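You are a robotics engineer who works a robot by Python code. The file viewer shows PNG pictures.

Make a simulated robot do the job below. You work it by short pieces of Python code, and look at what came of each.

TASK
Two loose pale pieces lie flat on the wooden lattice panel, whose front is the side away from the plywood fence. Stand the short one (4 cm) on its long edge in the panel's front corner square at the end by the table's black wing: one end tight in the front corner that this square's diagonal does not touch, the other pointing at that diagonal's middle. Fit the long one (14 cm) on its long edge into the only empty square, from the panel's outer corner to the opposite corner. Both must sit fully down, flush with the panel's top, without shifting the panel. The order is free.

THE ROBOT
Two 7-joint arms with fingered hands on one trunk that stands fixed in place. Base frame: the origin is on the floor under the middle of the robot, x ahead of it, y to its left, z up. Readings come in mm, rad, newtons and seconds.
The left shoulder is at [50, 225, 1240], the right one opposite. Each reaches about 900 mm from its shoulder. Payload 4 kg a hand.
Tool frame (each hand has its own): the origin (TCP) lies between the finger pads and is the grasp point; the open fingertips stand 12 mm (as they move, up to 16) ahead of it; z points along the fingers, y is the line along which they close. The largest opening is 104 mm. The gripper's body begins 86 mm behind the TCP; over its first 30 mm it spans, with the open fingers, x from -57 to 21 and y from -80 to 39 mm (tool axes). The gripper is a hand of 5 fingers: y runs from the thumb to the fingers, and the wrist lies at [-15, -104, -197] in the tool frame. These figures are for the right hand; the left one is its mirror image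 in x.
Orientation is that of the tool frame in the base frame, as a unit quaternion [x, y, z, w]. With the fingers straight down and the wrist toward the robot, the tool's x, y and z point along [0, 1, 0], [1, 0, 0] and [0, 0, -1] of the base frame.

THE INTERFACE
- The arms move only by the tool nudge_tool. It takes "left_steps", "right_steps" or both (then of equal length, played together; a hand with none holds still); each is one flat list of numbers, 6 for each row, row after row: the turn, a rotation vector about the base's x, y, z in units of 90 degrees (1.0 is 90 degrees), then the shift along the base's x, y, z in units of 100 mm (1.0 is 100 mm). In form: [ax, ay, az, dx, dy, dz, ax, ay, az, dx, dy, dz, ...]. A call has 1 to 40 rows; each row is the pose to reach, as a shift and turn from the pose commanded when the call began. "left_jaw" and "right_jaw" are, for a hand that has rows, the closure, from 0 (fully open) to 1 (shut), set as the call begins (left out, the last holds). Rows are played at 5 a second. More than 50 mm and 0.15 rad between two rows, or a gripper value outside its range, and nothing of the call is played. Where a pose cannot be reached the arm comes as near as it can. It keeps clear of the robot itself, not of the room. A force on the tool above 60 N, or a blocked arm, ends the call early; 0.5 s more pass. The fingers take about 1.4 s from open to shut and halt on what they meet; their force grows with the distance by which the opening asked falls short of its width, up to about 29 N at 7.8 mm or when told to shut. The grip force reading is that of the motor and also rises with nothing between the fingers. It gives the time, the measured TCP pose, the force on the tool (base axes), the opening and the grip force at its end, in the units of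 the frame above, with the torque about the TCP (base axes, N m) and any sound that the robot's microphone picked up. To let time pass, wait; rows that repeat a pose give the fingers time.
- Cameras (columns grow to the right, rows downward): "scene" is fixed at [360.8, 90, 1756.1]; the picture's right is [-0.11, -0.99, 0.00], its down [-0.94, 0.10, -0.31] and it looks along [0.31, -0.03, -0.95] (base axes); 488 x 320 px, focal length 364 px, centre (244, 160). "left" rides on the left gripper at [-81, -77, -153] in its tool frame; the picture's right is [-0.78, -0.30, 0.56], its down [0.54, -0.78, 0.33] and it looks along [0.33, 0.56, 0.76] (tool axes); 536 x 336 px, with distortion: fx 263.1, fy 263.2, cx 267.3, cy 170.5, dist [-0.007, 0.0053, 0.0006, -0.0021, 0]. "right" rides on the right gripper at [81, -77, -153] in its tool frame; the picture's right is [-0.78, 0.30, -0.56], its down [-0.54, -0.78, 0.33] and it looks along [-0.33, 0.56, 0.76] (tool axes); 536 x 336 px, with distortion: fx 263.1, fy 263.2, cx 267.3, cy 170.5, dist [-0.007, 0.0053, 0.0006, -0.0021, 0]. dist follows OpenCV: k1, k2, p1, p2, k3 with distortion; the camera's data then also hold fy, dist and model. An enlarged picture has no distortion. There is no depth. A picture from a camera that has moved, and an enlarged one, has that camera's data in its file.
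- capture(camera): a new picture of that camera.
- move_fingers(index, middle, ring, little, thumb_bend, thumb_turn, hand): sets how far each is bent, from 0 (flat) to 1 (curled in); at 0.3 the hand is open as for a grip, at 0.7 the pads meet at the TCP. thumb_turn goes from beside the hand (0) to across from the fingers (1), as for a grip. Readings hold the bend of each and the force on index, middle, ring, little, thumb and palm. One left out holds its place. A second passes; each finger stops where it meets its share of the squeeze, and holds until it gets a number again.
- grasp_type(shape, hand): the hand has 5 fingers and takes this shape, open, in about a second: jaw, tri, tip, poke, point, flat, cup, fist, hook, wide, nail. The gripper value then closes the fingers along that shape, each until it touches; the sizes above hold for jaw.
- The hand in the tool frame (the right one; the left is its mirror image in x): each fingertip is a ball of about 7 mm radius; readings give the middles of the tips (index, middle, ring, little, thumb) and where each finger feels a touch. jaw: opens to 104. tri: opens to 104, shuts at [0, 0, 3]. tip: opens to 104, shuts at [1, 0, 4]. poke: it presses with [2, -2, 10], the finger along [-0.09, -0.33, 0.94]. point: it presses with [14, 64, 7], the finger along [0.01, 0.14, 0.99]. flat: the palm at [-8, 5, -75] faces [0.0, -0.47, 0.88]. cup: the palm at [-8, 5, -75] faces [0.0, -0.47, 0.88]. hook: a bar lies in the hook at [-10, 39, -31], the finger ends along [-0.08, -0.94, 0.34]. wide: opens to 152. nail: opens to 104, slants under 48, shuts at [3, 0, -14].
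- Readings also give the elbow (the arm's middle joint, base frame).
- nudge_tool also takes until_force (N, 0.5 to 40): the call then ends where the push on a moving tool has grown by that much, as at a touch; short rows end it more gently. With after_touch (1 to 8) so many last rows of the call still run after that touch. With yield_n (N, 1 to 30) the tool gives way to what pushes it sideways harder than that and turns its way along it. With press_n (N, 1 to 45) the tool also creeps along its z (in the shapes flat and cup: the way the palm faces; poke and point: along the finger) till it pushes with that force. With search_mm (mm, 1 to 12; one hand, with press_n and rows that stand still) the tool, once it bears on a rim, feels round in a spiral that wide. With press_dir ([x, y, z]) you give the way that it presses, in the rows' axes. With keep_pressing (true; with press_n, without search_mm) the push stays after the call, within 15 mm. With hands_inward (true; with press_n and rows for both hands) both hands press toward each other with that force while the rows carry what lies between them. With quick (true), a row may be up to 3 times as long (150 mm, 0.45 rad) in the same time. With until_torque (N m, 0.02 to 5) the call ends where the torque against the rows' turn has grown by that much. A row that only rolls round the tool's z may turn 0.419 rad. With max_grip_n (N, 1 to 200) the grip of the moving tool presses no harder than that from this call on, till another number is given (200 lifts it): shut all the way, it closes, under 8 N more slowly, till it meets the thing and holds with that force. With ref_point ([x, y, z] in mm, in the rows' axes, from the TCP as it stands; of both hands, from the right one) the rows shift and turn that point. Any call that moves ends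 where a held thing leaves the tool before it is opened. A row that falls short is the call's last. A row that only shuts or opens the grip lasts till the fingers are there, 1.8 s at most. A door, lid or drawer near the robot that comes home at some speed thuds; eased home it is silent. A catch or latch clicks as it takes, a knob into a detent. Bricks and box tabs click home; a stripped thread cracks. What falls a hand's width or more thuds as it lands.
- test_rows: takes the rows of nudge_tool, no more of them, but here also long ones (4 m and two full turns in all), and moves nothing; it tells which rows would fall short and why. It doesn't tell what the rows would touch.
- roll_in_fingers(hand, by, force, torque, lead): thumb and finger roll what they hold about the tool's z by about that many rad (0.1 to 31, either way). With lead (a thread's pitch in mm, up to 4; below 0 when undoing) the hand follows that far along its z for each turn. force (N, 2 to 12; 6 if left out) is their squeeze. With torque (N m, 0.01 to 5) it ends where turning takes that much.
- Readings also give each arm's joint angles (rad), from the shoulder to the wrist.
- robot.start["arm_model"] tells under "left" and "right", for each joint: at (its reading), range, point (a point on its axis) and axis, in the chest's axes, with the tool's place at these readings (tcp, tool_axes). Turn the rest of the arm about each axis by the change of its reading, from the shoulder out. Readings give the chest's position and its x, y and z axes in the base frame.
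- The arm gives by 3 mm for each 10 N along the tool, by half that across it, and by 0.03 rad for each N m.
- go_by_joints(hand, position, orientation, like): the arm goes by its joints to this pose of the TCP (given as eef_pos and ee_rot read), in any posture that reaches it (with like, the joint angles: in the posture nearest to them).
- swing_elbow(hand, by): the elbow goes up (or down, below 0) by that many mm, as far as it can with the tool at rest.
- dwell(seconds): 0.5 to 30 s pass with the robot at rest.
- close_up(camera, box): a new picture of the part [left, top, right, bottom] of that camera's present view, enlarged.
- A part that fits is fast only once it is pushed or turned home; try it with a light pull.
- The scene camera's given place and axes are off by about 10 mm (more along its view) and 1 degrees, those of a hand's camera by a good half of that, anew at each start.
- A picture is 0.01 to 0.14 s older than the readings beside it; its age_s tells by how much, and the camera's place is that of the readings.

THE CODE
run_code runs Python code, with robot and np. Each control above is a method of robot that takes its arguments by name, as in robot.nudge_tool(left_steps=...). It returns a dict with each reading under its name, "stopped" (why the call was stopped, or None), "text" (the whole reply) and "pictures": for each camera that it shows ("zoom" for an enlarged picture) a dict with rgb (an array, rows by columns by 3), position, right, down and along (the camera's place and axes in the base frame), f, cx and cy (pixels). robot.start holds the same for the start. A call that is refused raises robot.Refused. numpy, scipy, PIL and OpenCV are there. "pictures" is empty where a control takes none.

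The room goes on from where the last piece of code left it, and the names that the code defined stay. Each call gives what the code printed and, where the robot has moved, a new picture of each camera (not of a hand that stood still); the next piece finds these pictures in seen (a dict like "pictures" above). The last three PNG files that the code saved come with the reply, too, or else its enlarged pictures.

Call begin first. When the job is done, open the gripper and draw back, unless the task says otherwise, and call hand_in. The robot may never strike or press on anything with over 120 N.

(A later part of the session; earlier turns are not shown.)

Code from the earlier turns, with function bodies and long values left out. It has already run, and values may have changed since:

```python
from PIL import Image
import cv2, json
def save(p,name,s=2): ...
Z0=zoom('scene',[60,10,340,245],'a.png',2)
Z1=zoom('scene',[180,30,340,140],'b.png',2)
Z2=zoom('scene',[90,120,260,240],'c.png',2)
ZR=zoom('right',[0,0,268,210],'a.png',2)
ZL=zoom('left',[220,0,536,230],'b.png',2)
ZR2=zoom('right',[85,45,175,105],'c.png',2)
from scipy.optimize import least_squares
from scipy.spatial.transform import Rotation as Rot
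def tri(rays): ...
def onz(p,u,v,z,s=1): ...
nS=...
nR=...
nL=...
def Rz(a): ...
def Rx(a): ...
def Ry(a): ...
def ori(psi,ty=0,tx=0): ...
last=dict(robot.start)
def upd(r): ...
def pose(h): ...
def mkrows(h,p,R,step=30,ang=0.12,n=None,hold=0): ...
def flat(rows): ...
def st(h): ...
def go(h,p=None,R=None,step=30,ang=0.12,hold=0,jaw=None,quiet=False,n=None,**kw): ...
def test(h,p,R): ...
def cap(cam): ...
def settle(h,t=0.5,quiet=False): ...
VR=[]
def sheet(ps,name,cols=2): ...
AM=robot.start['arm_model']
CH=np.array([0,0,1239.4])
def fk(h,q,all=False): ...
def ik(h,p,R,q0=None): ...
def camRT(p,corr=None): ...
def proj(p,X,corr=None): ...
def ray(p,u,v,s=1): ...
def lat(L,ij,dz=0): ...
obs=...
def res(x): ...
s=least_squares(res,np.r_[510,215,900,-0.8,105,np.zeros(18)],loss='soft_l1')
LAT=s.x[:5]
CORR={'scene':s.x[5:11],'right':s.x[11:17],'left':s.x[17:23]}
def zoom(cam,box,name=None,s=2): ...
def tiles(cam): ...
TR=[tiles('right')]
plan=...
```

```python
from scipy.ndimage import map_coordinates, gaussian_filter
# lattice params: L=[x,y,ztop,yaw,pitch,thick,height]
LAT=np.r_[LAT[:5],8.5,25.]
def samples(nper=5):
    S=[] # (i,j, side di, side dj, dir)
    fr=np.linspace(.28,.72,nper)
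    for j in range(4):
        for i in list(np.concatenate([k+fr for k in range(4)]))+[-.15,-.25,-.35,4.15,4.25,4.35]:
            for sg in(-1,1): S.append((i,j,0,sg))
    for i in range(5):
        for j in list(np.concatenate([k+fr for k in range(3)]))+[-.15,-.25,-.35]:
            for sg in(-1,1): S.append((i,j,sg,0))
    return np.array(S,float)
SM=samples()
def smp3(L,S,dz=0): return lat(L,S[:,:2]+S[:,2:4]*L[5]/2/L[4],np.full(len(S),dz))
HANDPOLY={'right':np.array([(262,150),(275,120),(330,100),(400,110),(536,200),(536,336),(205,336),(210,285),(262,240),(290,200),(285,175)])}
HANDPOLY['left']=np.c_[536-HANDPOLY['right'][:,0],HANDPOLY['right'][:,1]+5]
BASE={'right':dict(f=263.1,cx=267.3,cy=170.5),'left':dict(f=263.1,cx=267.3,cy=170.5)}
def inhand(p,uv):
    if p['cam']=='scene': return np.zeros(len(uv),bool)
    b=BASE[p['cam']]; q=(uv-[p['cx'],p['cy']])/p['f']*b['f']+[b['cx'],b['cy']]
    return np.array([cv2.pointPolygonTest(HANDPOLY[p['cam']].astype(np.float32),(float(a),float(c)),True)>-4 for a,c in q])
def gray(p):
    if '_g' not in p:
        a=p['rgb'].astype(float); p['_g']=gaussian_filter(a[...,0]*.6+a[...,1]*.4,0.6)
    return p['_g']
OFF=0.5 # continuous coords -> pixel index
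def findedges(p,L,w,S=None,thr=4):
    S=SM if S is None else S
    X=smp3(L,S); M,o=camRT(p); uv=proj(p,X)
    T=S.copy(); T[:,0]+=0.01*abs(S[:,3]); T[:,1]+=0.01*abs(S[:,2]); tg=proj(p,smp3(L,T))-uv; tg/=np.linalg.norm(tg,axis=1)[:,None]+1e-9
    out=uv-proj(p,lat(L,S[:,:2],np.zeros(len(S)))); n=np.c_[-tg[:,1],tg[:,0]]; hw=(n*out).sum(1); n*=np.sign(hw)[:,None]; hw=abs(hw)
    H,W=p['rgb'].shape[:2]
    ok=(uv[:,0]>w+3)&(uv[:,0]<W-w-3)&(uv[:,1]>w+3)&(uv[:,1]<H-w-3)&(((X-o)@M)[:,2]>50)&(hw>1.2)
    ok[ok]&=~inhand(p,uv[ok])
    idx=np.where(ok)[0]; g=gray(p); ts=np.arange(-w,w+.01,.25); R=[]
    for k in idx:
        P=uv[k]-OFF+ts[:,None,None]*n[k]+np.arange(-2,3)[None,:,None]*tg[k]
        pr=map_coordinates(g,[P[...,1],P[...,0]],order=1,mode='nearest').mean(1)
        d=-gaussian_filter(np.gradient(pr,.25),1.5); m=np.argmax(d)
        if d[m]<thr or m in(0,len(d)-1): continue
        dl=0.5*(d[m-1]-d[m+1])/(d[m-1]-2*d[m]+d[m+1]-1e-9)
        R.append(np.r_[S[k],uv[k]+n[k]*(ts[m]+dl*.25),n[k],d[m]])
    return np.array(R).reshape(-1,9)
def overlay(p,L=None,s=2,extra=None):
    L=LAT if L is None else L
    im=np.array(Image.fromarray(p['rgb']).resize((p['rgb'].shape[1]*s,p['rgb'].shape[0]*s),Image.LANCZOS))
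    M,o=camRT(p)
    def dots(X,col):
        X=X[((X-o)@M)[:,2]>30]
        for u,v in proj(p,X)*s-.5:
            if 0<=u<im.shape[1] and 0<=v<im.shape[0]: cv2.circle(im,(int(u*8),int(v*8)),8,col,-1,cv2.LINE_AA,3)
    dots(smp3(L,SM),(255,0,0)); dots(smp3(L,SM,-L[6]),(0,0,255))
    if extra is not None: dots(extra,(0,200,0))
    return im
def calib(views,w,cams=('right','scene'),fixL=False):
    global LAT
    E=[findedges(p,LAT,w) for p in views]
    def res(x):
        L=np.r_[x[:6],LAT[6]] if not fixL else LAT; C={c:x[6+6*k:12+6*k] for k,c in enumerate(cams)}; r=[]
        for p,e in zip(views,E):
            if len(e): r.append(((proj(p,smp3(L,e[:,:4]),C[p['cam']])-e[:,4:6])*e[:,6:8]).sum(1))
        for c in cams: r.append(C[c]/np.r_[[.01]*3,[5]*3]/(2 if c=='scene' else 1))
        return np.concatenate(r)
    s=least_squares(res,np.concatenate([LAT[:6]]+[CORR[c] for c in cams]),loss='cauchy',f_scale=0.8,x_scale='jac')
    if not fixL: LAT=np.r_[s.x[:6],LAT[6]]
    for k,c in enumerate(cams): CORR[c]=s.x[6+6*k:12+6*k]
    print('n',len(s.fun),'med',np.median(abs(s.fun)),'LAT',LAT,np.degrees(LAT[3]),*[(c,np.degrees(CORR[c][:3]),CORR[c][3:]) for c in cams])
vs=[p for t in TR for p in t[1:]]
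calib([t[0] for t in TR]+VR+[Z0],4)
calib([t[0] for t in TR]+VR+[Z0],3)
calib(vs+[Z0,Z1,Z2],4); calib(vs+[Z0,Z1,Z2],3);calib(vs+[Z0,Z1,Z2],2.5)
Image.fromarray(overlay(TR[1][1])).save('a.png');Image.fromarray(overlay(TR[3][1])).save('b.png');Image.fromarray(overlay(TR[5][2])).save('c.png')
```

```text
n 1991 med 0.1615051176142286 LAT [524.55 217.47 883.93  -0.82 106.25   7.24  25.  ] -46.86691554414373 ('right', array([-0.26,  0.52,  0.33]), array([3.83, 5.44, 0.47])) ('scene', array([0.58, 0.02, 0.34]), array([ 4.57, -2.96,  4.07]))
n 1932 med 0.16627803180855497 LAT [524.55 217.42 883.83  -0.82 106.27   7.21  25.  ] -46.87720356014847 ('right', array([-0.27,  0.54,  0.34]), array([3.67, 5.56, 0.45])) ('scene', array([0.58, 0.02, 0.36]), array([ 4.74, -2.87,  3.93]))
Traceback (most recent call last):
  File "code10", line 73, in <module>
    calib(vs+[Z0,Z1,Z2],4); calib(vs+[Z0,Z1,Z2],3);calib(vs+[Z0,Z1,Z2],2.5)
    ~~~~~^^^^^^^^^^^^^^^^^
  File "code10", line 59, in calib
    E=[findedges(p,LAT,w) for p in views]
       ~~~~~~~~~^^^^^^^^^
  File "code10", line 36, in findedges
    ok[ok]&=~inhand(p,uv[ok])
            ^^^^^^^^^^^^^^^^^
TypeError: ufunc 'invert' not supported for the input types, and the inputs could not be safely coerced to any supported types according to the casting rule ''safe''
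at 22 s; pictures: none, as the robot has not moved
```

```python
def inhand(p,uv):
    if p['cam']=='scene' or p.get('nomask') or len(uv)==0: return np.zeros(len(uv),bool)
    b=BASE[p['cam']]; q=(uv-[p['cx'],p['cy']])/p['f']*b['f']+[b['cx'],b['cy']]
    return np.array([cv2.pointPolygonTest(HANDPOLY[p['cam']].astype(np.float32),(float(a),float(c)),True)>-4 for a,c in q],bool)
calib(vs+[Z0,Z1,Z2],4); calib(vs+[Z0,Z1,Z2],3);calib(vs+[Z0,Z1,Z2],2.5)
Image.fromarray(overlay(TR[1][1])).save('a.png');Image.fromarray(overlay(TR[3][1])).save('b.png');Image.fromarray(overlay(TR[5][2])).save('c.png')
```

```text
n 1771 med 0.1729208582706323 LAT [523.72 218.38 877.7   -0.81 107.14   7.13  25.  ] -46.43032384337499 ('right', array([0.01, 0.46, 0.03]), array([0.85, 6.63, 3.6 ])) ('scene', array([ 0.61, -0.11, -0.07]), array([ 6.03, -1.85,  3.  ]))
n 1756 med 0.18036833801157792 LAT [523.63 218.68 877.24  -0.81 107.29   7.12  25.  ] -46.40847962913027 ('right', array([ 0.01,  0.47, -0.01]), array([0.68, 6.51, 3.59])) ('scene', array([ 0.61, -0.12, -0.09]), array([ 6.04, -1.83,  2.17]))
n 1763 med 0.17960008527424656 LAT [523.62 218.7  877.21  -0.81 107.3    7.12  25.  ] -46.40571881478173 ('right', array([ 0.01,  0.47, -0.01]), array([0.66, 6.5 , 3.59])) ('scene', array([ 0.61, -0.12, -0.09]), array([ 6.04, -1.83,  2.12]))
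at 22 s; pictures: a.png, b.png, c.png
```

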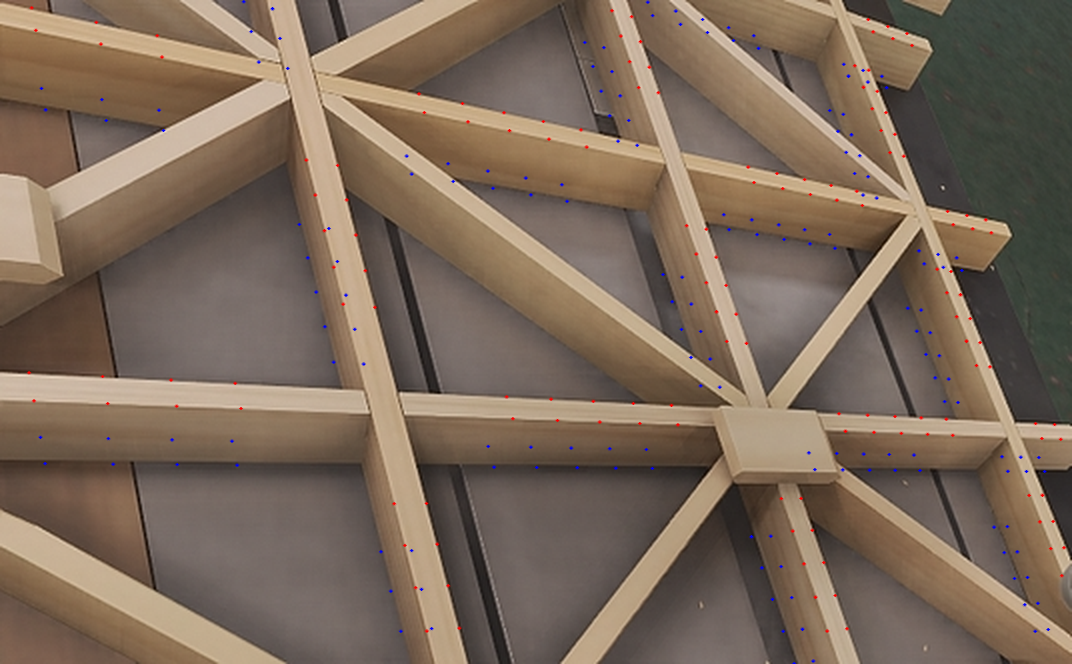

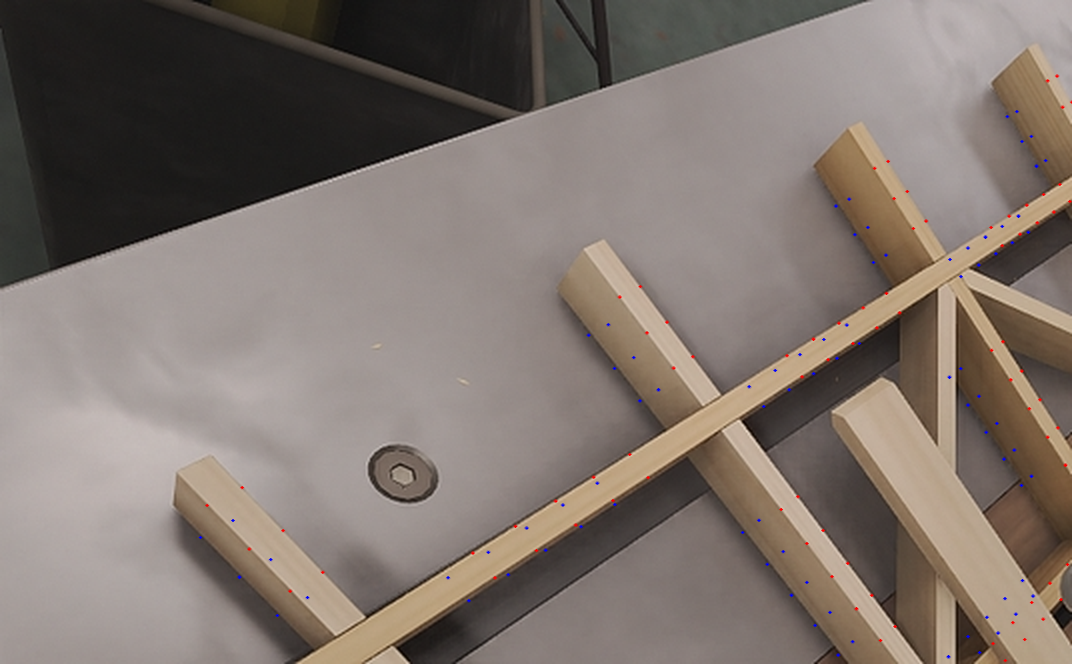

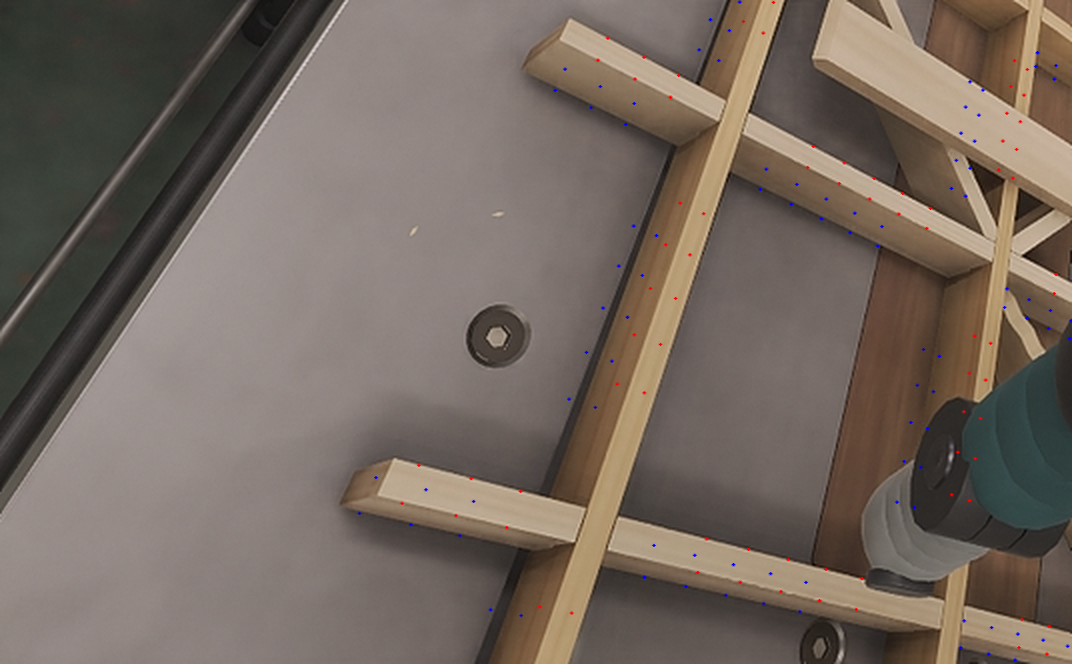

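```python
def pnp(views,L,ws=(5,3,2.5),c0=None,verbose=False):
    cam=views[0]['cam']; keep=CORR[cam].copy(); c=keep.copy() if c0 is None else c0.copy()
    for w in ws:
        CORR[cam]=c; E=[findedges(p,L,w) for p in views]; CORR[cam]=keep
        def res(x): return np.concatenate([((proj(p,smp3(L,e[:,:4]),x)-e[:,4:6])*e[:,6:8]).sum(1) for p,e in zip(views,E) if len(e)]+[(x-keep)/np.r_[[.03]*3,[20]*3]])
        s=least_squares(res,c,loss='cauchy',f_scale=0.5,x_scale='jac'); c=s.x
    cov=np.linalg.inv(s.jac.T@s.jac)
    return c,np.median(abs(s.fun)),len(s.fun),cov
for t in TR:
    c0,m0,n0,_=pnp(t[:1],LAT,(4,3,2))
    c,m,n,cov=pnp(t[1:],LAT,c0=c0)
    print(np.degrees(c0[:3]),c0[3:],round(m0,2),n0,'|',np.degrees(c[:3]),c[3:],round(m,2),n,np.sqrt(np.diag(cov))[3:]*.3)
for v in VR:
    c0,m0,n0,_=pnp([v],LAT,(4,3,2));print(np.degrees(c0[:3]),c0[3:],round(m0,2),n0)
print([ (p['f'],p['cx'],p['cy'],p['rgb'].shape) for p in TR[0]])
```

```text
[0.01 0.36 0.06] [1.51 6.76 3.65] 0.06 205 | [-0.02  0.39  0.06] [1.39 6.56 3.63] 0.06 270 [0.11 0.11 0.07]
[0.09 0.19 0.05] [1.85 6.94 4.72] 0.07 183 | [0.05 0.19 0.03] [1.94 6.68 4.51] 0.07 251 [0.12 0.11 0.11]
[0.21 0.37 0.05] [1.01 7.55 3.75] 0.07 149 | [0.2  0.38 0.04] [0.99 7.5  3.75] 0.07 229 [0.11 0.1  0.07]
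[0.13 0.35 0.06] [1.43 7.32 3.33] 0.05 135 | [0.16 0.38 0.08] [1.25 7.54 3.53] 0.08 174 [0.21 0.18 0.1 ]
[ 0.03  0.39 -0.06] [1.31 5.9  2.29] 0.05 50 | [-0.06 -0.48  0.17] [6.42 5.4  1.05] 0.1 43 [4.15 1.09 0.98]
[ 0.12  0.33 -0.02] [-0.61  5.44  1.71] 0.06 102 | [ 0.15  0.31 -0.01] [-0.5   5.61  1.73] 0.06 138 [0.25 0.26 0.14]
[-0.08  0.42  0.15] [3.67 6.72 3.62] 0.07 223
[ 0.1   0.27 -0.07] [2.82 7.96 2.73] 0.06 211
[0.14 0.23 0.04] [2.85 7.41 2.27] 0.04 114
[0.01 0.37 0.06] [1.5  6.76 3.65] 0.06 205
[(263.1, 267.3, 170.5, (336, 536, 3)), (518.0, 528.9, 336.6, (332, 536, 3)), (519.0, 529.4, 5.1, (332, 536, 3)), (517.5, 135.0, 336.6, (332, 536, 3))]
at 22 s; pictures: none, as the robot has not moved
```

```python
def latR(L): return Rz(np.degrees(L[3])).as_matrix()
def viewpose(views,L,ws=(4,3,2.5)):
    c0,_,_,_=pnp(views[:1],L,(5,3,2))
    c,m,n,cov=pnp(views,L,ws,c0=c0)
    M,o=camRT(views[0],c)
    return dict(v=views[0],M=latR(L).T@M,o=latR(L).T@(o-L[:3])/L[4],n=n,m=m,sd=np.sqrt(np.diag(cov))[3:].max()*.3)
HE=[viewpose(t,LAT) for t in TR]+[viewpose([v],LAT) for v in VR[:3]]
p=robot.start['pictures']['right']; p['cam']='right'; p['tcp']=(np.array(robot.start['right_eef_pos']),Rot.from_quat(robot.start['right_ee_rot']))
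HE.append(viewpose([p],LAT))
def handeye(HE,cams,tilt=False,fixL=False):
    def res(x,show=False):
        L=x[:5] if not fixL else LAT[:5]; r=[]
        for e in HE:
            v=e['v']; k=cams.index(v['cam']); M,o=camRT(v,x[5+6*k:11+6*k])
            M2=latR(L)@e['M']; o2=L[:3]+L[4]*latR(L)@e['o']
            dR=M2@M.T; w=cv2.Rodrigues(dR)[0].ravel(); d=o2+dR@(v['tcp'][0]-o)-v['tcp'][0]
            if show: print(v['cam'],v['tcp'][0],'rot',np.degrees(w),'tcp',d,e['n'],round(e['sd'],2))
            r+=[w/np.radians(.1),d/np.hypot(.5,e['sd'])]
        for k in range(len(cams)): r.append(x[5+6*k:11+6*k]/np.r_[[.01]*3,[5]*3])
        return np.concatenate(r)
    s=least_squares(res,np.concatenate([LAT[:5]]+[CORR[c] for c in cams]),x_scale='jac'); res(s.x,True)
    J=s.jac; sd=np.sqrt(np.diag(np.linalg.pinv(J.T@J)))
    print('L',s.x[:5],np.degrees(s.x[3]),'sd',sd[:5])
    for k,c in enumerate(cams): print(c,np.degrees(s.x[5+6*k:8+6*k]),s.x[8+6*k:11+6*k],'sd',sd[8+6*k:11+6*k])
    return s.x
x=handeye(HE,['right'])
```

```text
right [ 721.2    0.2 1036.4] rot [-0.11 -0.11 -0.12] tcp [-0.59  0.63 -0.  ] 469 0.1
right [ 661.7  -18.4 1000.2] rot [-0.    0.01  0.02] tcp [-0.18  0.01 -0.68] 427 0.11
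right [681.2  39.8 991.2] rot [ 0.02 -0.07  0.08] tcp [0.13 0.52 0.02] 372 0.1
right [610.9 169.9 999.1] rot [ 0.08 -0.08 -0.  ] tcp [ 0.44 -1.17 -0.19] 303 0.18
right [560.2 220.5 989.9] rot [-0.36  0.57  0.08] tcp [0.52 0.03 3.37] 87 3.68
right [ 560.1  251.2 1010.4] rot [-0.08 -0.11  0.06] tcp [0.13 1.08 0.24] 235 0.23
right [ 662.5  -59.8 1079.2] rot [-0.08 -0.1  -0.22] tcp [-0.11 -0.23  0.33] 223 0.37
right [ 620.3   60.4 1061.1] rot [-0.04 -0.06  0.09] tcp [-0.41 -0.88  0.2 ] 211 0.4
right [ 601.4  150.5 1040.4] rot [0.08 0.01 0.04] tcp [ 0.12 -0.49  0.88] 114 0.81
right [ 610.9 -175.9 1157.5] rot [-0.02 -0.07 -0.04] tcp [ 1.28 -0.47 -0.12] 178 0.73
L [523.97 217.8  882.6   -0.82 106.27] -46.75467827644364 sd [0.6  0.59 1.42 0.   0.17]
right [-0.15  0.34  0.3 ] [3.45 5.78 1.36] sd [0.89 0.49 1.21]
at 22 s; pictures: none, as the robot has not moved
```

```python
LAT=np.r_[x[:5],7.1,24.]; CORR['right']=x[5:11].copy()
za=zoom('right',[190,155,250,200],'a.png'); zb=zoom('right',[240,190,300,235],'b.png')
c,m,n,_=pnp([Z0,Z1,Z2],LAT); CORR['scene']=c; print(np.degrees(c[:3]),c[3:],m,n)
print(za['f'],zb['f'])
```

```text
[ 0.61 -0.01  0.24] [ 4.61 -1.76  5.3 ] 0.12345005801675998 729
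1942.9 1939.4
at 22 s; pictures: a.png, b.png
```

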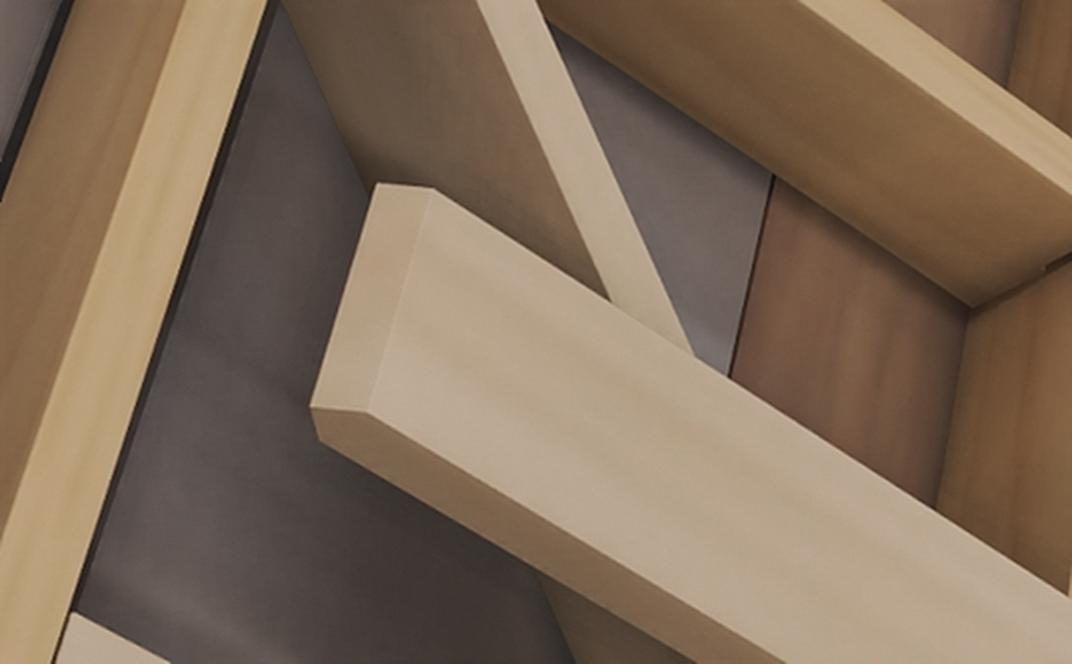

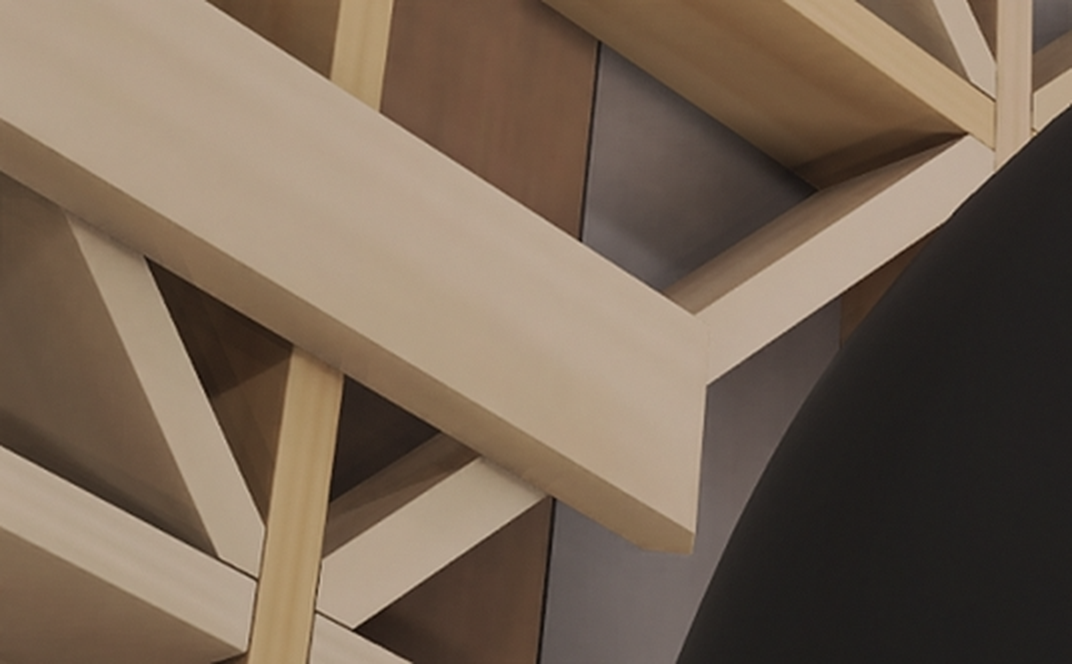

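```python
def with_corr(p,c):
    q={k:v for k,v in p.items()}; M,o=camRT(p,c); q['position']=o; q['right'],q['down'],q['along']=M.T; q['cam0']=p['cam']; q['cam']='fix'; q['nomask']=True; return q
CORR['fix']=np.zeros(6)
OFF=.5
def px(u,v,s=2): return (np.array([u,v],float)+.5)/s   # viewer pixel -> continuous coords
def pcorner(dim,e,w,t):
    # e end(+-1), w width side(+-1), t thickness side (-1,0,1)
    Lp,W,T=dim; return np.array([e*(Lp/2-abs(t)*T/2),w*W/2,t*T/2])
c5,_,_,_=pnp(TR[5],LAT)
A,B=with_corr(za,c5),with_corr(zb,c5)
ob=[(A,(-1,1,1),(433,188)),(A,(-1,-1,1),(368,411)),(A,(-1,1,0),(378,183)),(A,(-1,-1,0),(311,407)),(A,(-1,-1,-1),(320,441)),(B,(1,1,1),(707,318)),(B,(1,-1,1),(694,534)),(B,(1,-1,0),(692,553)),(B,(1,-1,-1),(643,549))]
def fitflat(ob,x0):
    def res(x):
        c=np.array([x[0],x[1],LAT[2]+x[5]/2]); R=Rz(x[2]).as_matrix()
        return np.concatenate([proj(P,c+R@pcorner(x[3:6],*k))[0]-px(*uv) for P,k,uv in ob])
    s=least_squares(res,x0); print(s.x,s.fun); return s.x
LONG=fitflat(ob,[650,270,-45,140,24,7])
p=robot.start['pictures']['right']; c0,_,_,_=pnp([p,ZR],LAT); A=with_corr(ZR2,c0)
ob=[(A,(-1,1,1),(433,243)),(A,(-1,-1,1),(437,372)),(A,(-1,1,0),(415,250)),(A,(-1,-1,0),(417,381)),(A,(-1,-1,-1),(431,397)),(A,(1,1,1),(667,295)),(A,(1,-1,1),(672,420)),(A,(1,1,0),(684,311)),(A,(1,-1,0),(690,437)),(A,(1,-1,-1),(662,443))]
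SHORT=fitflat(ob,[820,60,-45,40,24,7])
for ij in[(0,0),(1,1),(3,0),(3,1),(4,0),(4,1)]: print(ij,lat(LAT,ij)[0])
print('inner diag',(LAT[4]-LAT[5])*2**.5)
```

```text
[689.68 255.04 -47.11 139.76  23.78   6.73] [ 0.28 -0.73  0.06  1.32  0.23 -0.96 -0.24  0.4  -0.3  -0.01  1.01  2.05 -0.18 -1.19 -0.93 -0.21  0.11 -0.7 ]
[810.75  51.19 -47.53  38.42  23.89   5.74] [ 1.5  -0.14  0.57  0.69 -1.37 -0.19 -1.48 -0.38  0.93 -0.63 -0.12  0.34  0.12  0.84 -0.75  0.03 -0.92 -0.39  1.49 -0.16]
(0, 0) [523.97 217.8  882.6 ]
(1, 1) [674.19 213.2  882.6 ]
(3, 0) [742.39 -14.42 882.6 ]
(3, 1) [819.8   58.39 882.6 ]
(4, 0) [815.2  -91.83 882.6 ]
(4, 1) [892.6  -19.02 882.6 ]
inner diag 140.24263299679
at 22 s; pictures: none, as the robot has not moved
```

```python
def lookat(h,p,R,X):
    # pixel of X in that hand's camera at TCP pose p,R
    sg=1 if h=='right' else -1
    o=np.array(p)+R.apply([81*sg,-77,-153]); M=np.array([[-.78,.30*sg,-.56*sg],[-.54*sg,-.78,.33],[-.33*sg,.56,.76]])
    Y=M@R.inv().apply(np.array(X)-o); return np.array([267+263*Y[0]/Y[2],170+263*Y[1]/Y[2]]),Y[2]
p,R=[520,40,1040],ori(60,0,-25)
print(lookat('right',p,R,[500,230,1020]),test('right',p,R).split('\n')[0])
go('right',p,R)
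print(test('left',[500,240,1020],ori(0)).split('\n')[0])
go('left',[500,240,1020],ori(0))
```

```text
(array([180.38,  76.62]), np.float64(286.1815210934902)) every row is in reach
right t 24.4 pos [ 520.7   39.1 1039.5] err [ 0.7 -0.9 -0.5] rerr [-0.03 -0.19 -0.22] F [0.3, -0.4, 0.1] open 103.8 ff [0.0, 0.1, 0.0, 0.1, 0.0, 0.0] stop None
every row is in reach
left t 26.6 pos [ 500.2  239.8 1018.5] err [ 0.2 -0.2 -1.5] rerr [ 0.   -0.16  0.  ] F [-0.6, -0.3, 0.1] open 103.7 ff [0.0, 0.0, 0.0, 0.1, 0.0, 0.0] stop None
at 27 s; pictures: scene, right, left
```

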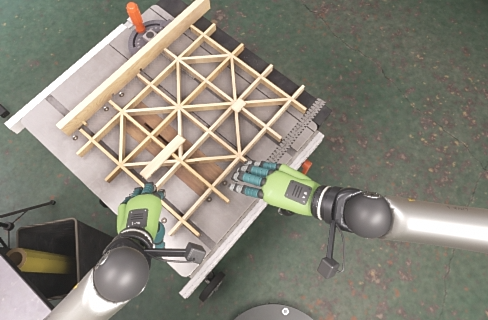

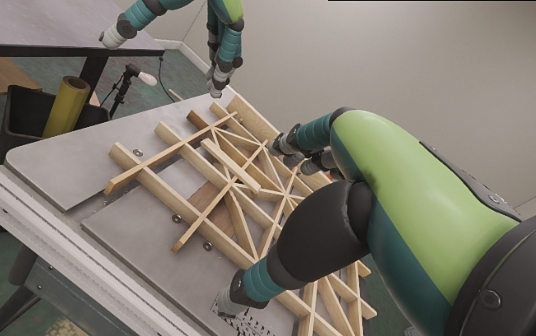

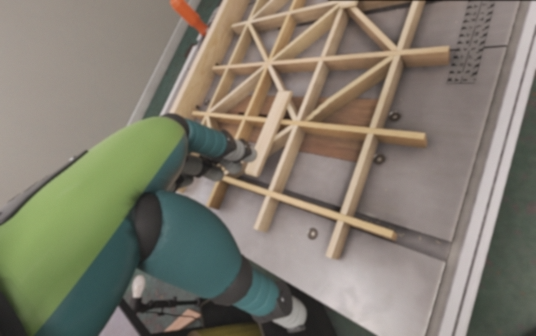

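```python
p,R=[520,60,1060],ori(60,0,-48)
print(lookat('right',p,R,[500,240,1020]),test('right',p,R).split('\n')[0])
go('right',p,R)
TL=[tiles('left')]
def jaw(h,v,rows=2,**kw):
    r=upd(robot.nudge_tool(**{h+'_steps':[0.]*6*rows,h+'_jaw':float(v)},**kw)); return r
def shape(h,s): return upd(robot.grasp_type(shape=s,hand=h))
def fin(h): print(last[h+'_shape'],'open',last[h+'_opening'],'bend',last[h+'_bend'],'tips',last[h+'_fingertips'],'f',last[h+'_finger forces'],last[h+'_finger_force'])
ims=[]
for s_,js in (('tip',(0,.55,.9)),('nail',(.55,.7,.9))):
    shape('left',s_)
    for j in js:
        jaw('left',j); fin('left'); ims.append(zoom('right',[70,40,290,180]))
sheet(ims,'a.png')
```

```text
(array([142.08, 141.01]), np.float64(291.4683825523302)) every row is in reach
right t 27.7 pos [ 520.2   59.9 1059.8] err [ 0.2 -0.1 -0.2] rerr [-0.4  -0.04  0.12] F [0.0, 0.2, -0.2] open 103.8 ff [0.1, 0.0, 0.1, 0.1, 0.1, 0.0] stop None
tip open 104.1 bend [0.3, 0.93, 0.95, 0.96, 0.3, 0.97] tips [[-0.2, 57.6, 2.2], [9.1, -3.2, -46.5], [25.1, -7.4, -55.6], [36.7, -7.8, -60.9], [0.3, -59.9, 2.2]] f [0.1, 0.0, 0.0, 0.1, 0.0, 0.0] 0.0
tip open 44.5 bend [0.52, 0.93, 0.95, 0.96, 0.53, 1.0] tips [[1.1, 29.7, 3.9], [9.1, -3.2, -46.5], [25.1, -7.4, -55.6], [35.4, -8.2, -62.2], [-0.2, -30.9, 3.4]] f [0.0, 0.0, 0.0, 0.1, 0.0, 0.0] 0.0
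tip open 6.9 bend [0.66, 0.93, 0.95, 0.96, 0.67, 1.0] tips [[-1.4, 11.1, 3.6], [9.3, -3.9, -47.2], [25.1, -7.4, -55.6], [36.6, -8.3, -61.6], [-0.5, -11.7, 2.8]] f [0.1, 0.0, 0.0, 0.0, 0.0, 0.0] 0.0
nail open 47.0 bend [0.6, 0.93, 0.95, 0.96, 0.39, 1.0] tips [[-1.2, 31.1, -13.6], [9.3, -3.9, -47.2], [25.1, -7.4, -55.6], [36.6, -8.3, -61.6], [-0.8, -31.0, -13.8]] f [0.1, 0.1, 0.1, 0.0, 0.0, 0.1] 0.0
nail open 31.5 bend [0.7, 0.93, 0.95, 0.96, 0.5, 1.0] tips [[-1.8, 22.5, -13.7], [9.3, -3.9, -47.2], [25.3, -6.6, -56.2], [36.6, -8.3, -61.6], [-2.0, -24.1, -14.9]] f [0.0, 0.0, 0.0, 0.1, 0.0, 0.0] 0.0
nail open 10.8 bend [0.74, 0.93, 0.95, 0.96, 0.5, 1.0] tips [[-3.8, 11.9, -12.8], [9.3, -3.9, -47.2], [24.7, -6.8, -55.8], [36.0, -8.2, -62.3], [-2.3, -14.7, -14.7]] f [0.1, 0.0, 0.0, 0.1, 0.0, 0.0] 0.0
at 39 s; pictures: scene, right, left, a.png
```

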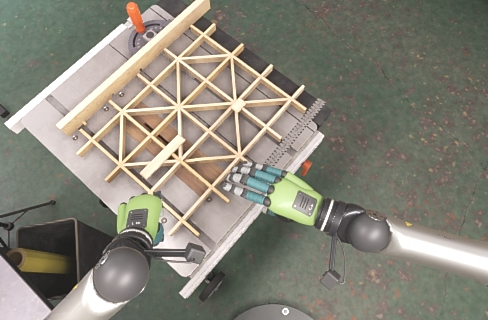

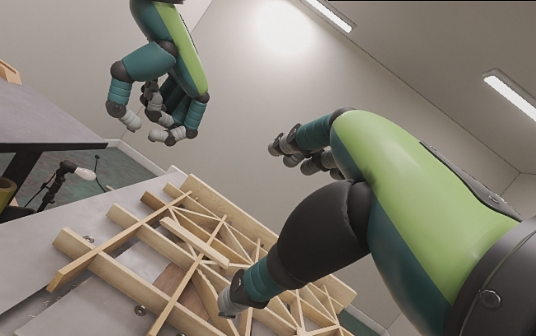

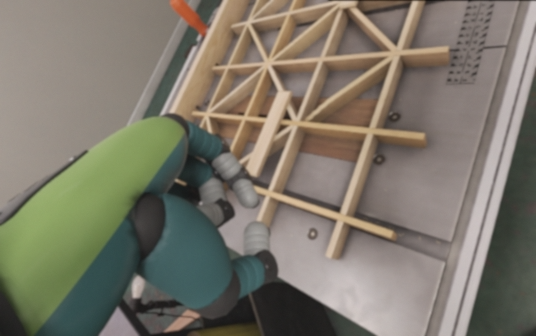

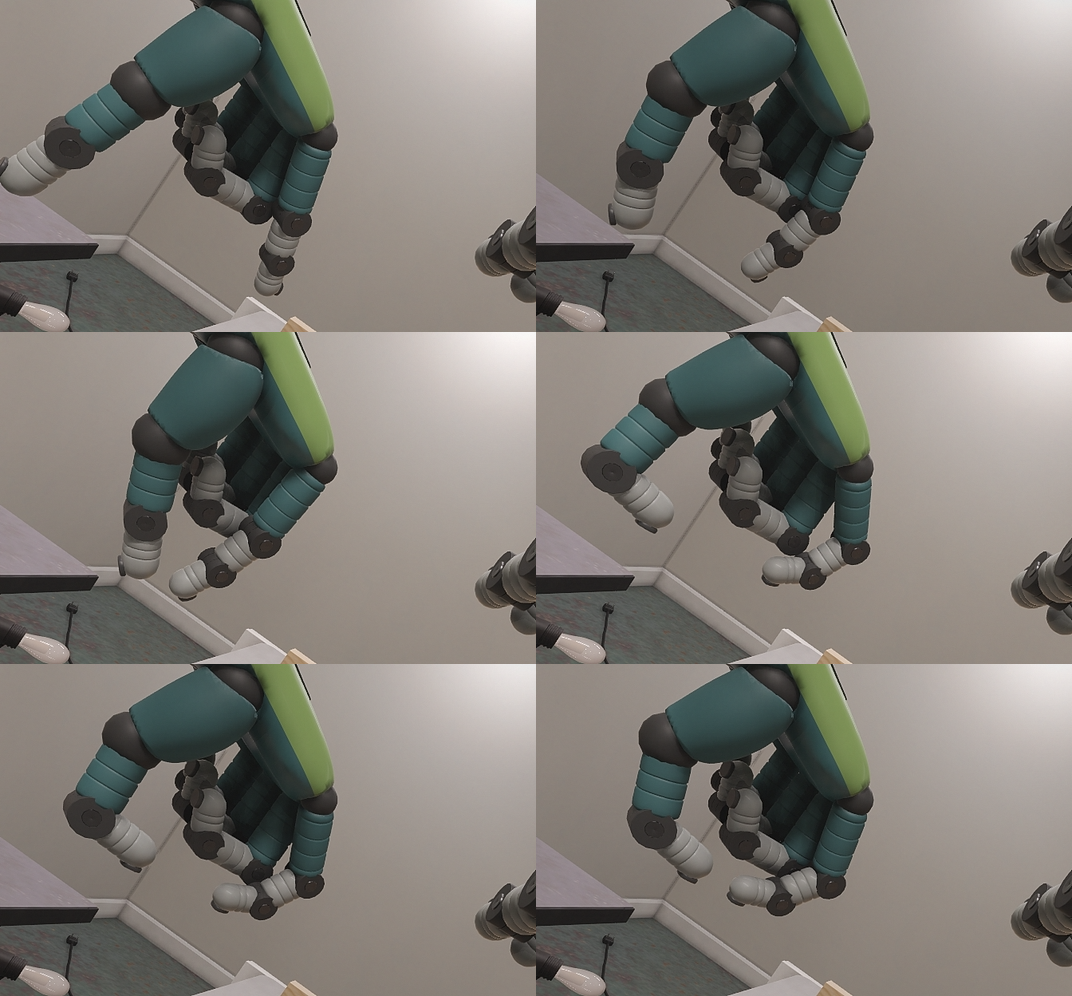

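```python
shape('left','tip')
go('right',[470,-60,1080],ori(60,0,-25))
plan=[([600,260,990],ori(-10,0,0)),([660,230,980],ori(-55,10,-10)),([700,270,980],ori(40,-22,0)),([620,230,980],ori(-90,15,0)),([740,90,990],ori(-46,40,0)),([720,150,1000],ori(-20,0,-20))]
for p,R in plan:
    t=test('left',p,R).split('\n')[0]; print(t)
    if 'every row' not in t: continue
    go('left',p,R,quiet=True); settle('left'); TL.append(tiles('left')); print(last['left_joint angles'])
sheet([t[0] for t in TL[1:]],'a.png')
```

```text
right t 41.2 pos [ 468.6  -61.2 1081.4] err [-1.4 -1.2  1.4] rerr [ 0.08 -0.1  -0.16] F [0.6, -0.4, 0.4] open 103.8 ff [0.0, 0.0, 0.0, 0.1, 0.0, 0.0] stop None
every row is in reach
left t 43.0 pos [600.7 262.4 991.1] err [0.7 2.4 1.1] rerr [-0.07  0.09  0.02] F [0.3, -0.5, -0.8] open 99.0 ff [0.0, 0.0, 0.0, 0.0, 0.0, 0.1] stop None
[0.84, 0.831, -0.714, 1.782, 0.846, -1.332, 0.48]
every row is in reach
left t 45.3 pos [660.8 228.5 979.5] err [ 0.8 -1.5 -0.5] rerr [ 0.08  0.02 -0.02] F [0.4, -0.7, 0.3] open 99.0 ff [0.0, 0.1, 0.0, 0.0, 0.0, 0.1] stop None
[0.904, 0.745, -0.74, 1.447, 1.356, -1.037, -0.653]
every row is in reach
left t 49.2 pos [700.4 270.5 979.9] err [ 0.4  0.5 -0.1] rerr [-0.25 -0.03 -0.29] F [-0.6, -0.2, 0.2] open 99.0 ff [0.1, 0.0, 0.0, 0.1, 0.1, 0.0] stop None
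[0.805, 0.548, -0.553, 1.513, 0.384, -1.386, 1.244]
every row is in reach
left t 54.0 pos [620.8 229.5 981.3] err [ 0.8 -0.5  1.3] rerr [-0.11 -0.17 -0.01] F [-0.7, 0.0, 0.1] open 99.0 ff [0.0, 0.1, 0.0, 0.0, 0.0, 0.0] stop None
[0.981, 0.735, -0.78, 1.389, 1.571, -1.339, -1.239]
every row is in reach
left t 56.6 pos [739.3  89.8 989.5] err [-0.7 -0.2 -0.5] rerr [ 0.07  0.19 -0.08] F [-1.1, -0.6, -0.3] open 99.0 ff [0.0, 0.0, 0.0, 0.1, 0.1, 0.1] stop None
[1.059, 0.293, -0.993, 1.332, 0.365, -1.126, -0.155]
every row is in reach
left t 58.8 pos [720.6 150.2 999.7] err [ 0.6  0.2 -0.3] rerr [ 0.03  0.06 -0.26] F [-0.1, 0.0, 0.2] open 99.0 ff [0.1, 0.0, 0.0, 0.0, 0.0, 0.0] stop None
[0.838, 0.466, -0.628, 1.491, 0.62, -0.981, 0.223]
at 59 s; pictures: scene, right, left, a.png
```

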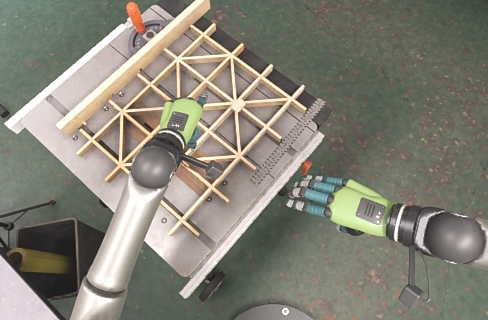

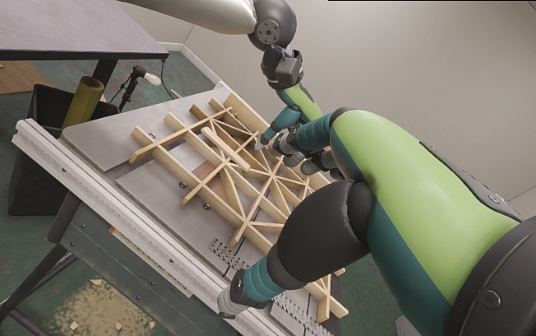

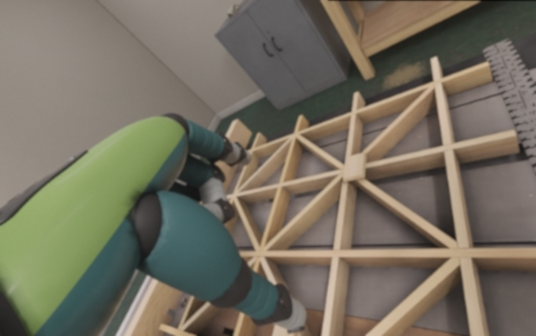

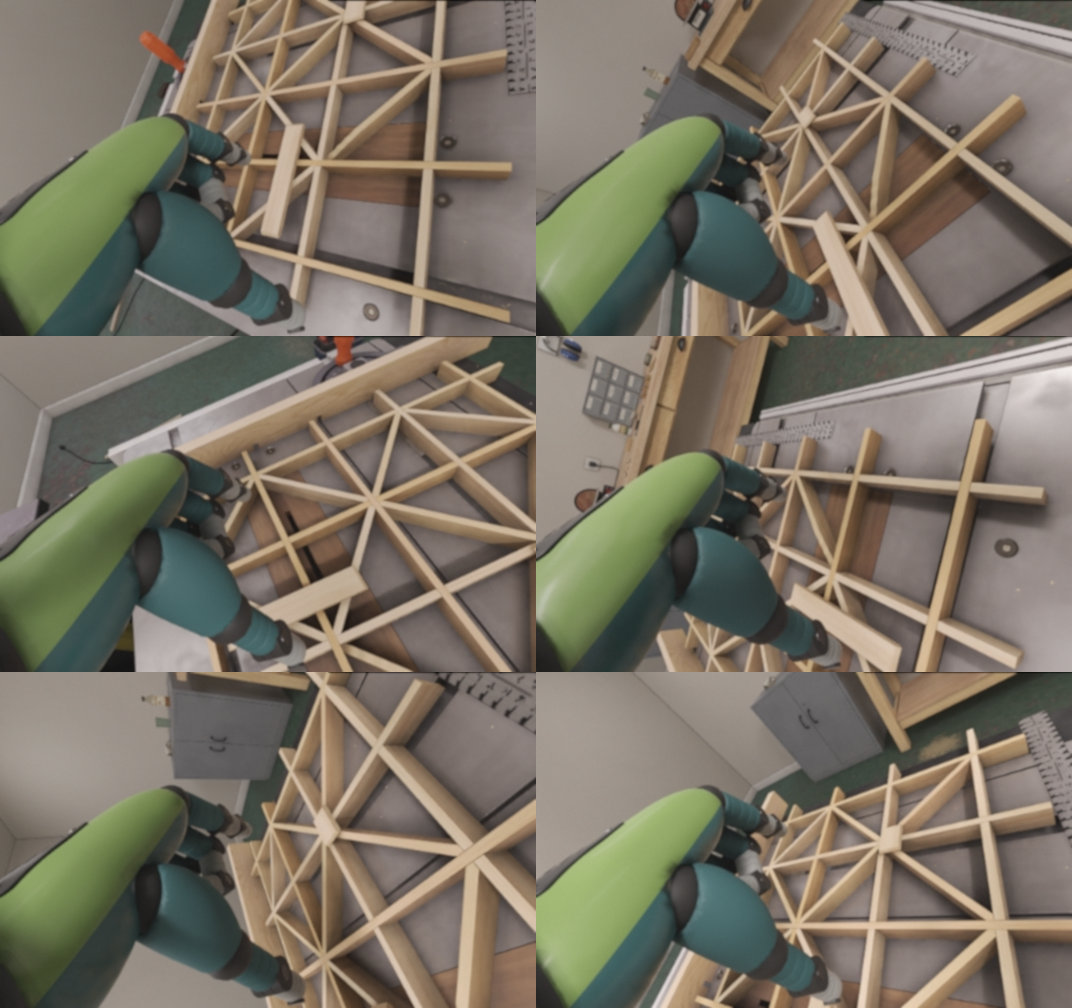

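```python
CORR['left']=np.array([*np.radians([-.15,.18,.18]),-.7,-2.8,8.1])
for w in (7,5,4,3): calib([t[0] for t in TL],w,cams=('left',),fixL=True)
HL=[viewpose(t,LAT) for t in TL]
print([(round(e['m'],2),e['n']) for e in HL])
x=handeye(HL,['left'])
x=handeye(HE+HL,['right','left'])
Image.fromarray(overlay(TL[3][0])).save('a.png');Image.fromarray(overlay(TL[5][0])).save('b.png')
```

```text
n 1050 med 0.4859711268605762 LAT [523.97 217.8  882.6   -0.82 106.27   7.1   24.  ] -46.75467827644364 ('left', array([ 0.54,  0.04, -0.26]), array([3.6 , 1.23, 7.3 ]))
n 1042 med 0.4774571095684001 LAT [523.97 217.8  882.6   -0.82 106.27   7.1   24.  ] -46.75467827644364 ('left', array([ 0.55,  0.03, -0.26]), array([3.74, 1.25, 7.31]))
n 1032 med 0.46482173356178913 LAT [523.97 217.8  882.6   -0.82 106.27   7.1   24.  ] -46.75467827644364 ('left', array([ 0.55,  0.02, -0.25]), array([3.77, 1.21, 7.32]))
n 1014 med 0.44784033588263183 LAT [523.97 217.8  882.6   -0.82 106.27   7.1   24.  ] -46.75467827644364 ('left', array([ 0.55,  0.03, -0.25]), array([3.76, 1.16, 7.3 ]))
[(np.float64(0.2), 445), (np.float64(0.17), 426), (np.float64(0.2), 403), (np.float64(0.19), 318), (np.float64(0.14), 189), (np.float64(0.2), 358), (np.float64(0.22), 345)]
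left [ 500.2  239.8 1018.4] rot [-0.1  -0.05 -0.04] tcp [-0.54 -0.53  0.02] 445 0.15
left [600.7 262.4 991.1] rot [ 0.02 -0.02  0.03] tcp [ 0.21 -0.07 -0.4 ] 426 0.13
left [660.8 228.5 979.5] rot [-0.03 -0.05 -0.03] tcp [ 0.83 -1.1   0.36] 403 0.12
left [700.4 270.5 979.9] rot [-0.02  0.1   0.05] tcp [-0.12  0.55 -0.27] 318 0.16
left [620.8 229.5 981.3] rot [ 0.01  0.   -0.01] tcp [ 0.15  1.14 -0.45] 189 0.25
left [739.3  89.8 989.5] rot [-0.    0.04 -0.03] tcp [-0.4   0.32  0.13] 358 0.1
left [720.6 150.2 999.7] rot [0.05 0.03 0.02] tcp [-0.13 -0.14  0.55] 345 0.15
L [521.33 218.23 884.68  -0.82 105.93] -46.73520539062639 sd [0.47 0.38 0.89 0.   0.22]
left [ 0.42  0.05 -0.2 ] [3.25 1.87 4.75] sd [0.56 0.37 0.82]
right [ 721.2    0.2 1036.4] rot [-0.09 -0.11 -0.12] tcp [-0.62  1.06  0.17] 469 0.1
right [ 661.7  -18.4 1000.2] rot [0.01 0.02 0.02] tcp [-0.76 -0.64 -0.83] 427 0.11
right [681.2  39.8 991.2] rot [ 0.05 -0.08  0.09] tcp [-0.01  1.46  0.33] 372 0.1
right [610.9 169.9 999.1] rot [ 0.08 -0.1   0.  ] tcp [ 0.14 -1.01 -0.29] 303 0.18
right [560.2 220.5 989.9] rot [-0.38  0.57  0.08] tcp [-0.14  0.81  3.13] 87 3.68
right [ 560.1  251.2 1010.4] rot [-0.06 -0.1   0.06] tcp [-0.25  0.62  0.34] 235 0.23
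right [ 662.5  -59.8 1079.2] rot [-0.09 -0.1  -0.22] tcp [-0.25 -0.31  0.02] 223 0.37
right [ 620.3   60.4 1061.1] rot [-0.05 -0.06  0.09] tcp [-0.63 -0.92 -0.09] 211 0.4
right [ 601.4  150.5 1040.4] rot [0.07 0.01 0.05] tcp [-0.25  0.02  0.6 ] 114 0.81
right [ 610.9 -175.9 1157.5] rot [-0.03 -0.06 -0.04] tcp [ 1.13 -0.9  -0.51] 178 0.73
left [ 500.2  239.8 1018.4] rot [-0.1  -0.06 -0.04] tcp [-0.58 -1.05  0.28] 445 0.15
left [600.7 262.4 991.1] rot [ 0.01 -0.02  0.04] tcp [ 0.37 -0.25 -0.2 ] 426 0.13
left [660.8 228.5 979.5] rot [-0.03 -0.05 -0.02] tcp [ 1.18 -0.59  0.33] 403 0.12
left [700.4 270.5 979.9] rot [0.   0.07 0.07] tcp [ 0.14  0.22 -0.17] 318 0.16
left [620.8 229.5 981.3] rot [ 0.02  0.01 -0.01] tcp [ 0.87  1.74 -0.34] 189 0.25
left [739.3  89.8 989.5] rot [ 0.02  0.07 -0.01] tcp [-0.14 -0.16 -0.04] 358 0.1
left [720.6 150.2 999.7] rot [0.06 0.02 0.02] tcp [ 0.05 -0.09  0.38] 345 0.15
L [522.29 217.75 883.21  -0.81 106.16] -46.65693297066325 sd [0.35 0.28 0.66 0.   0.12]
right [-0.09  0.32  0.23] [2.85 5.8  0.17] sd [0.44 0.36 0.67]
left [ 0.37  0.02 -0.25] [3.8  1.45 6.03] sd [0.45 0.33 0.63]
at 59 s; pictures: a.png, b.png
```

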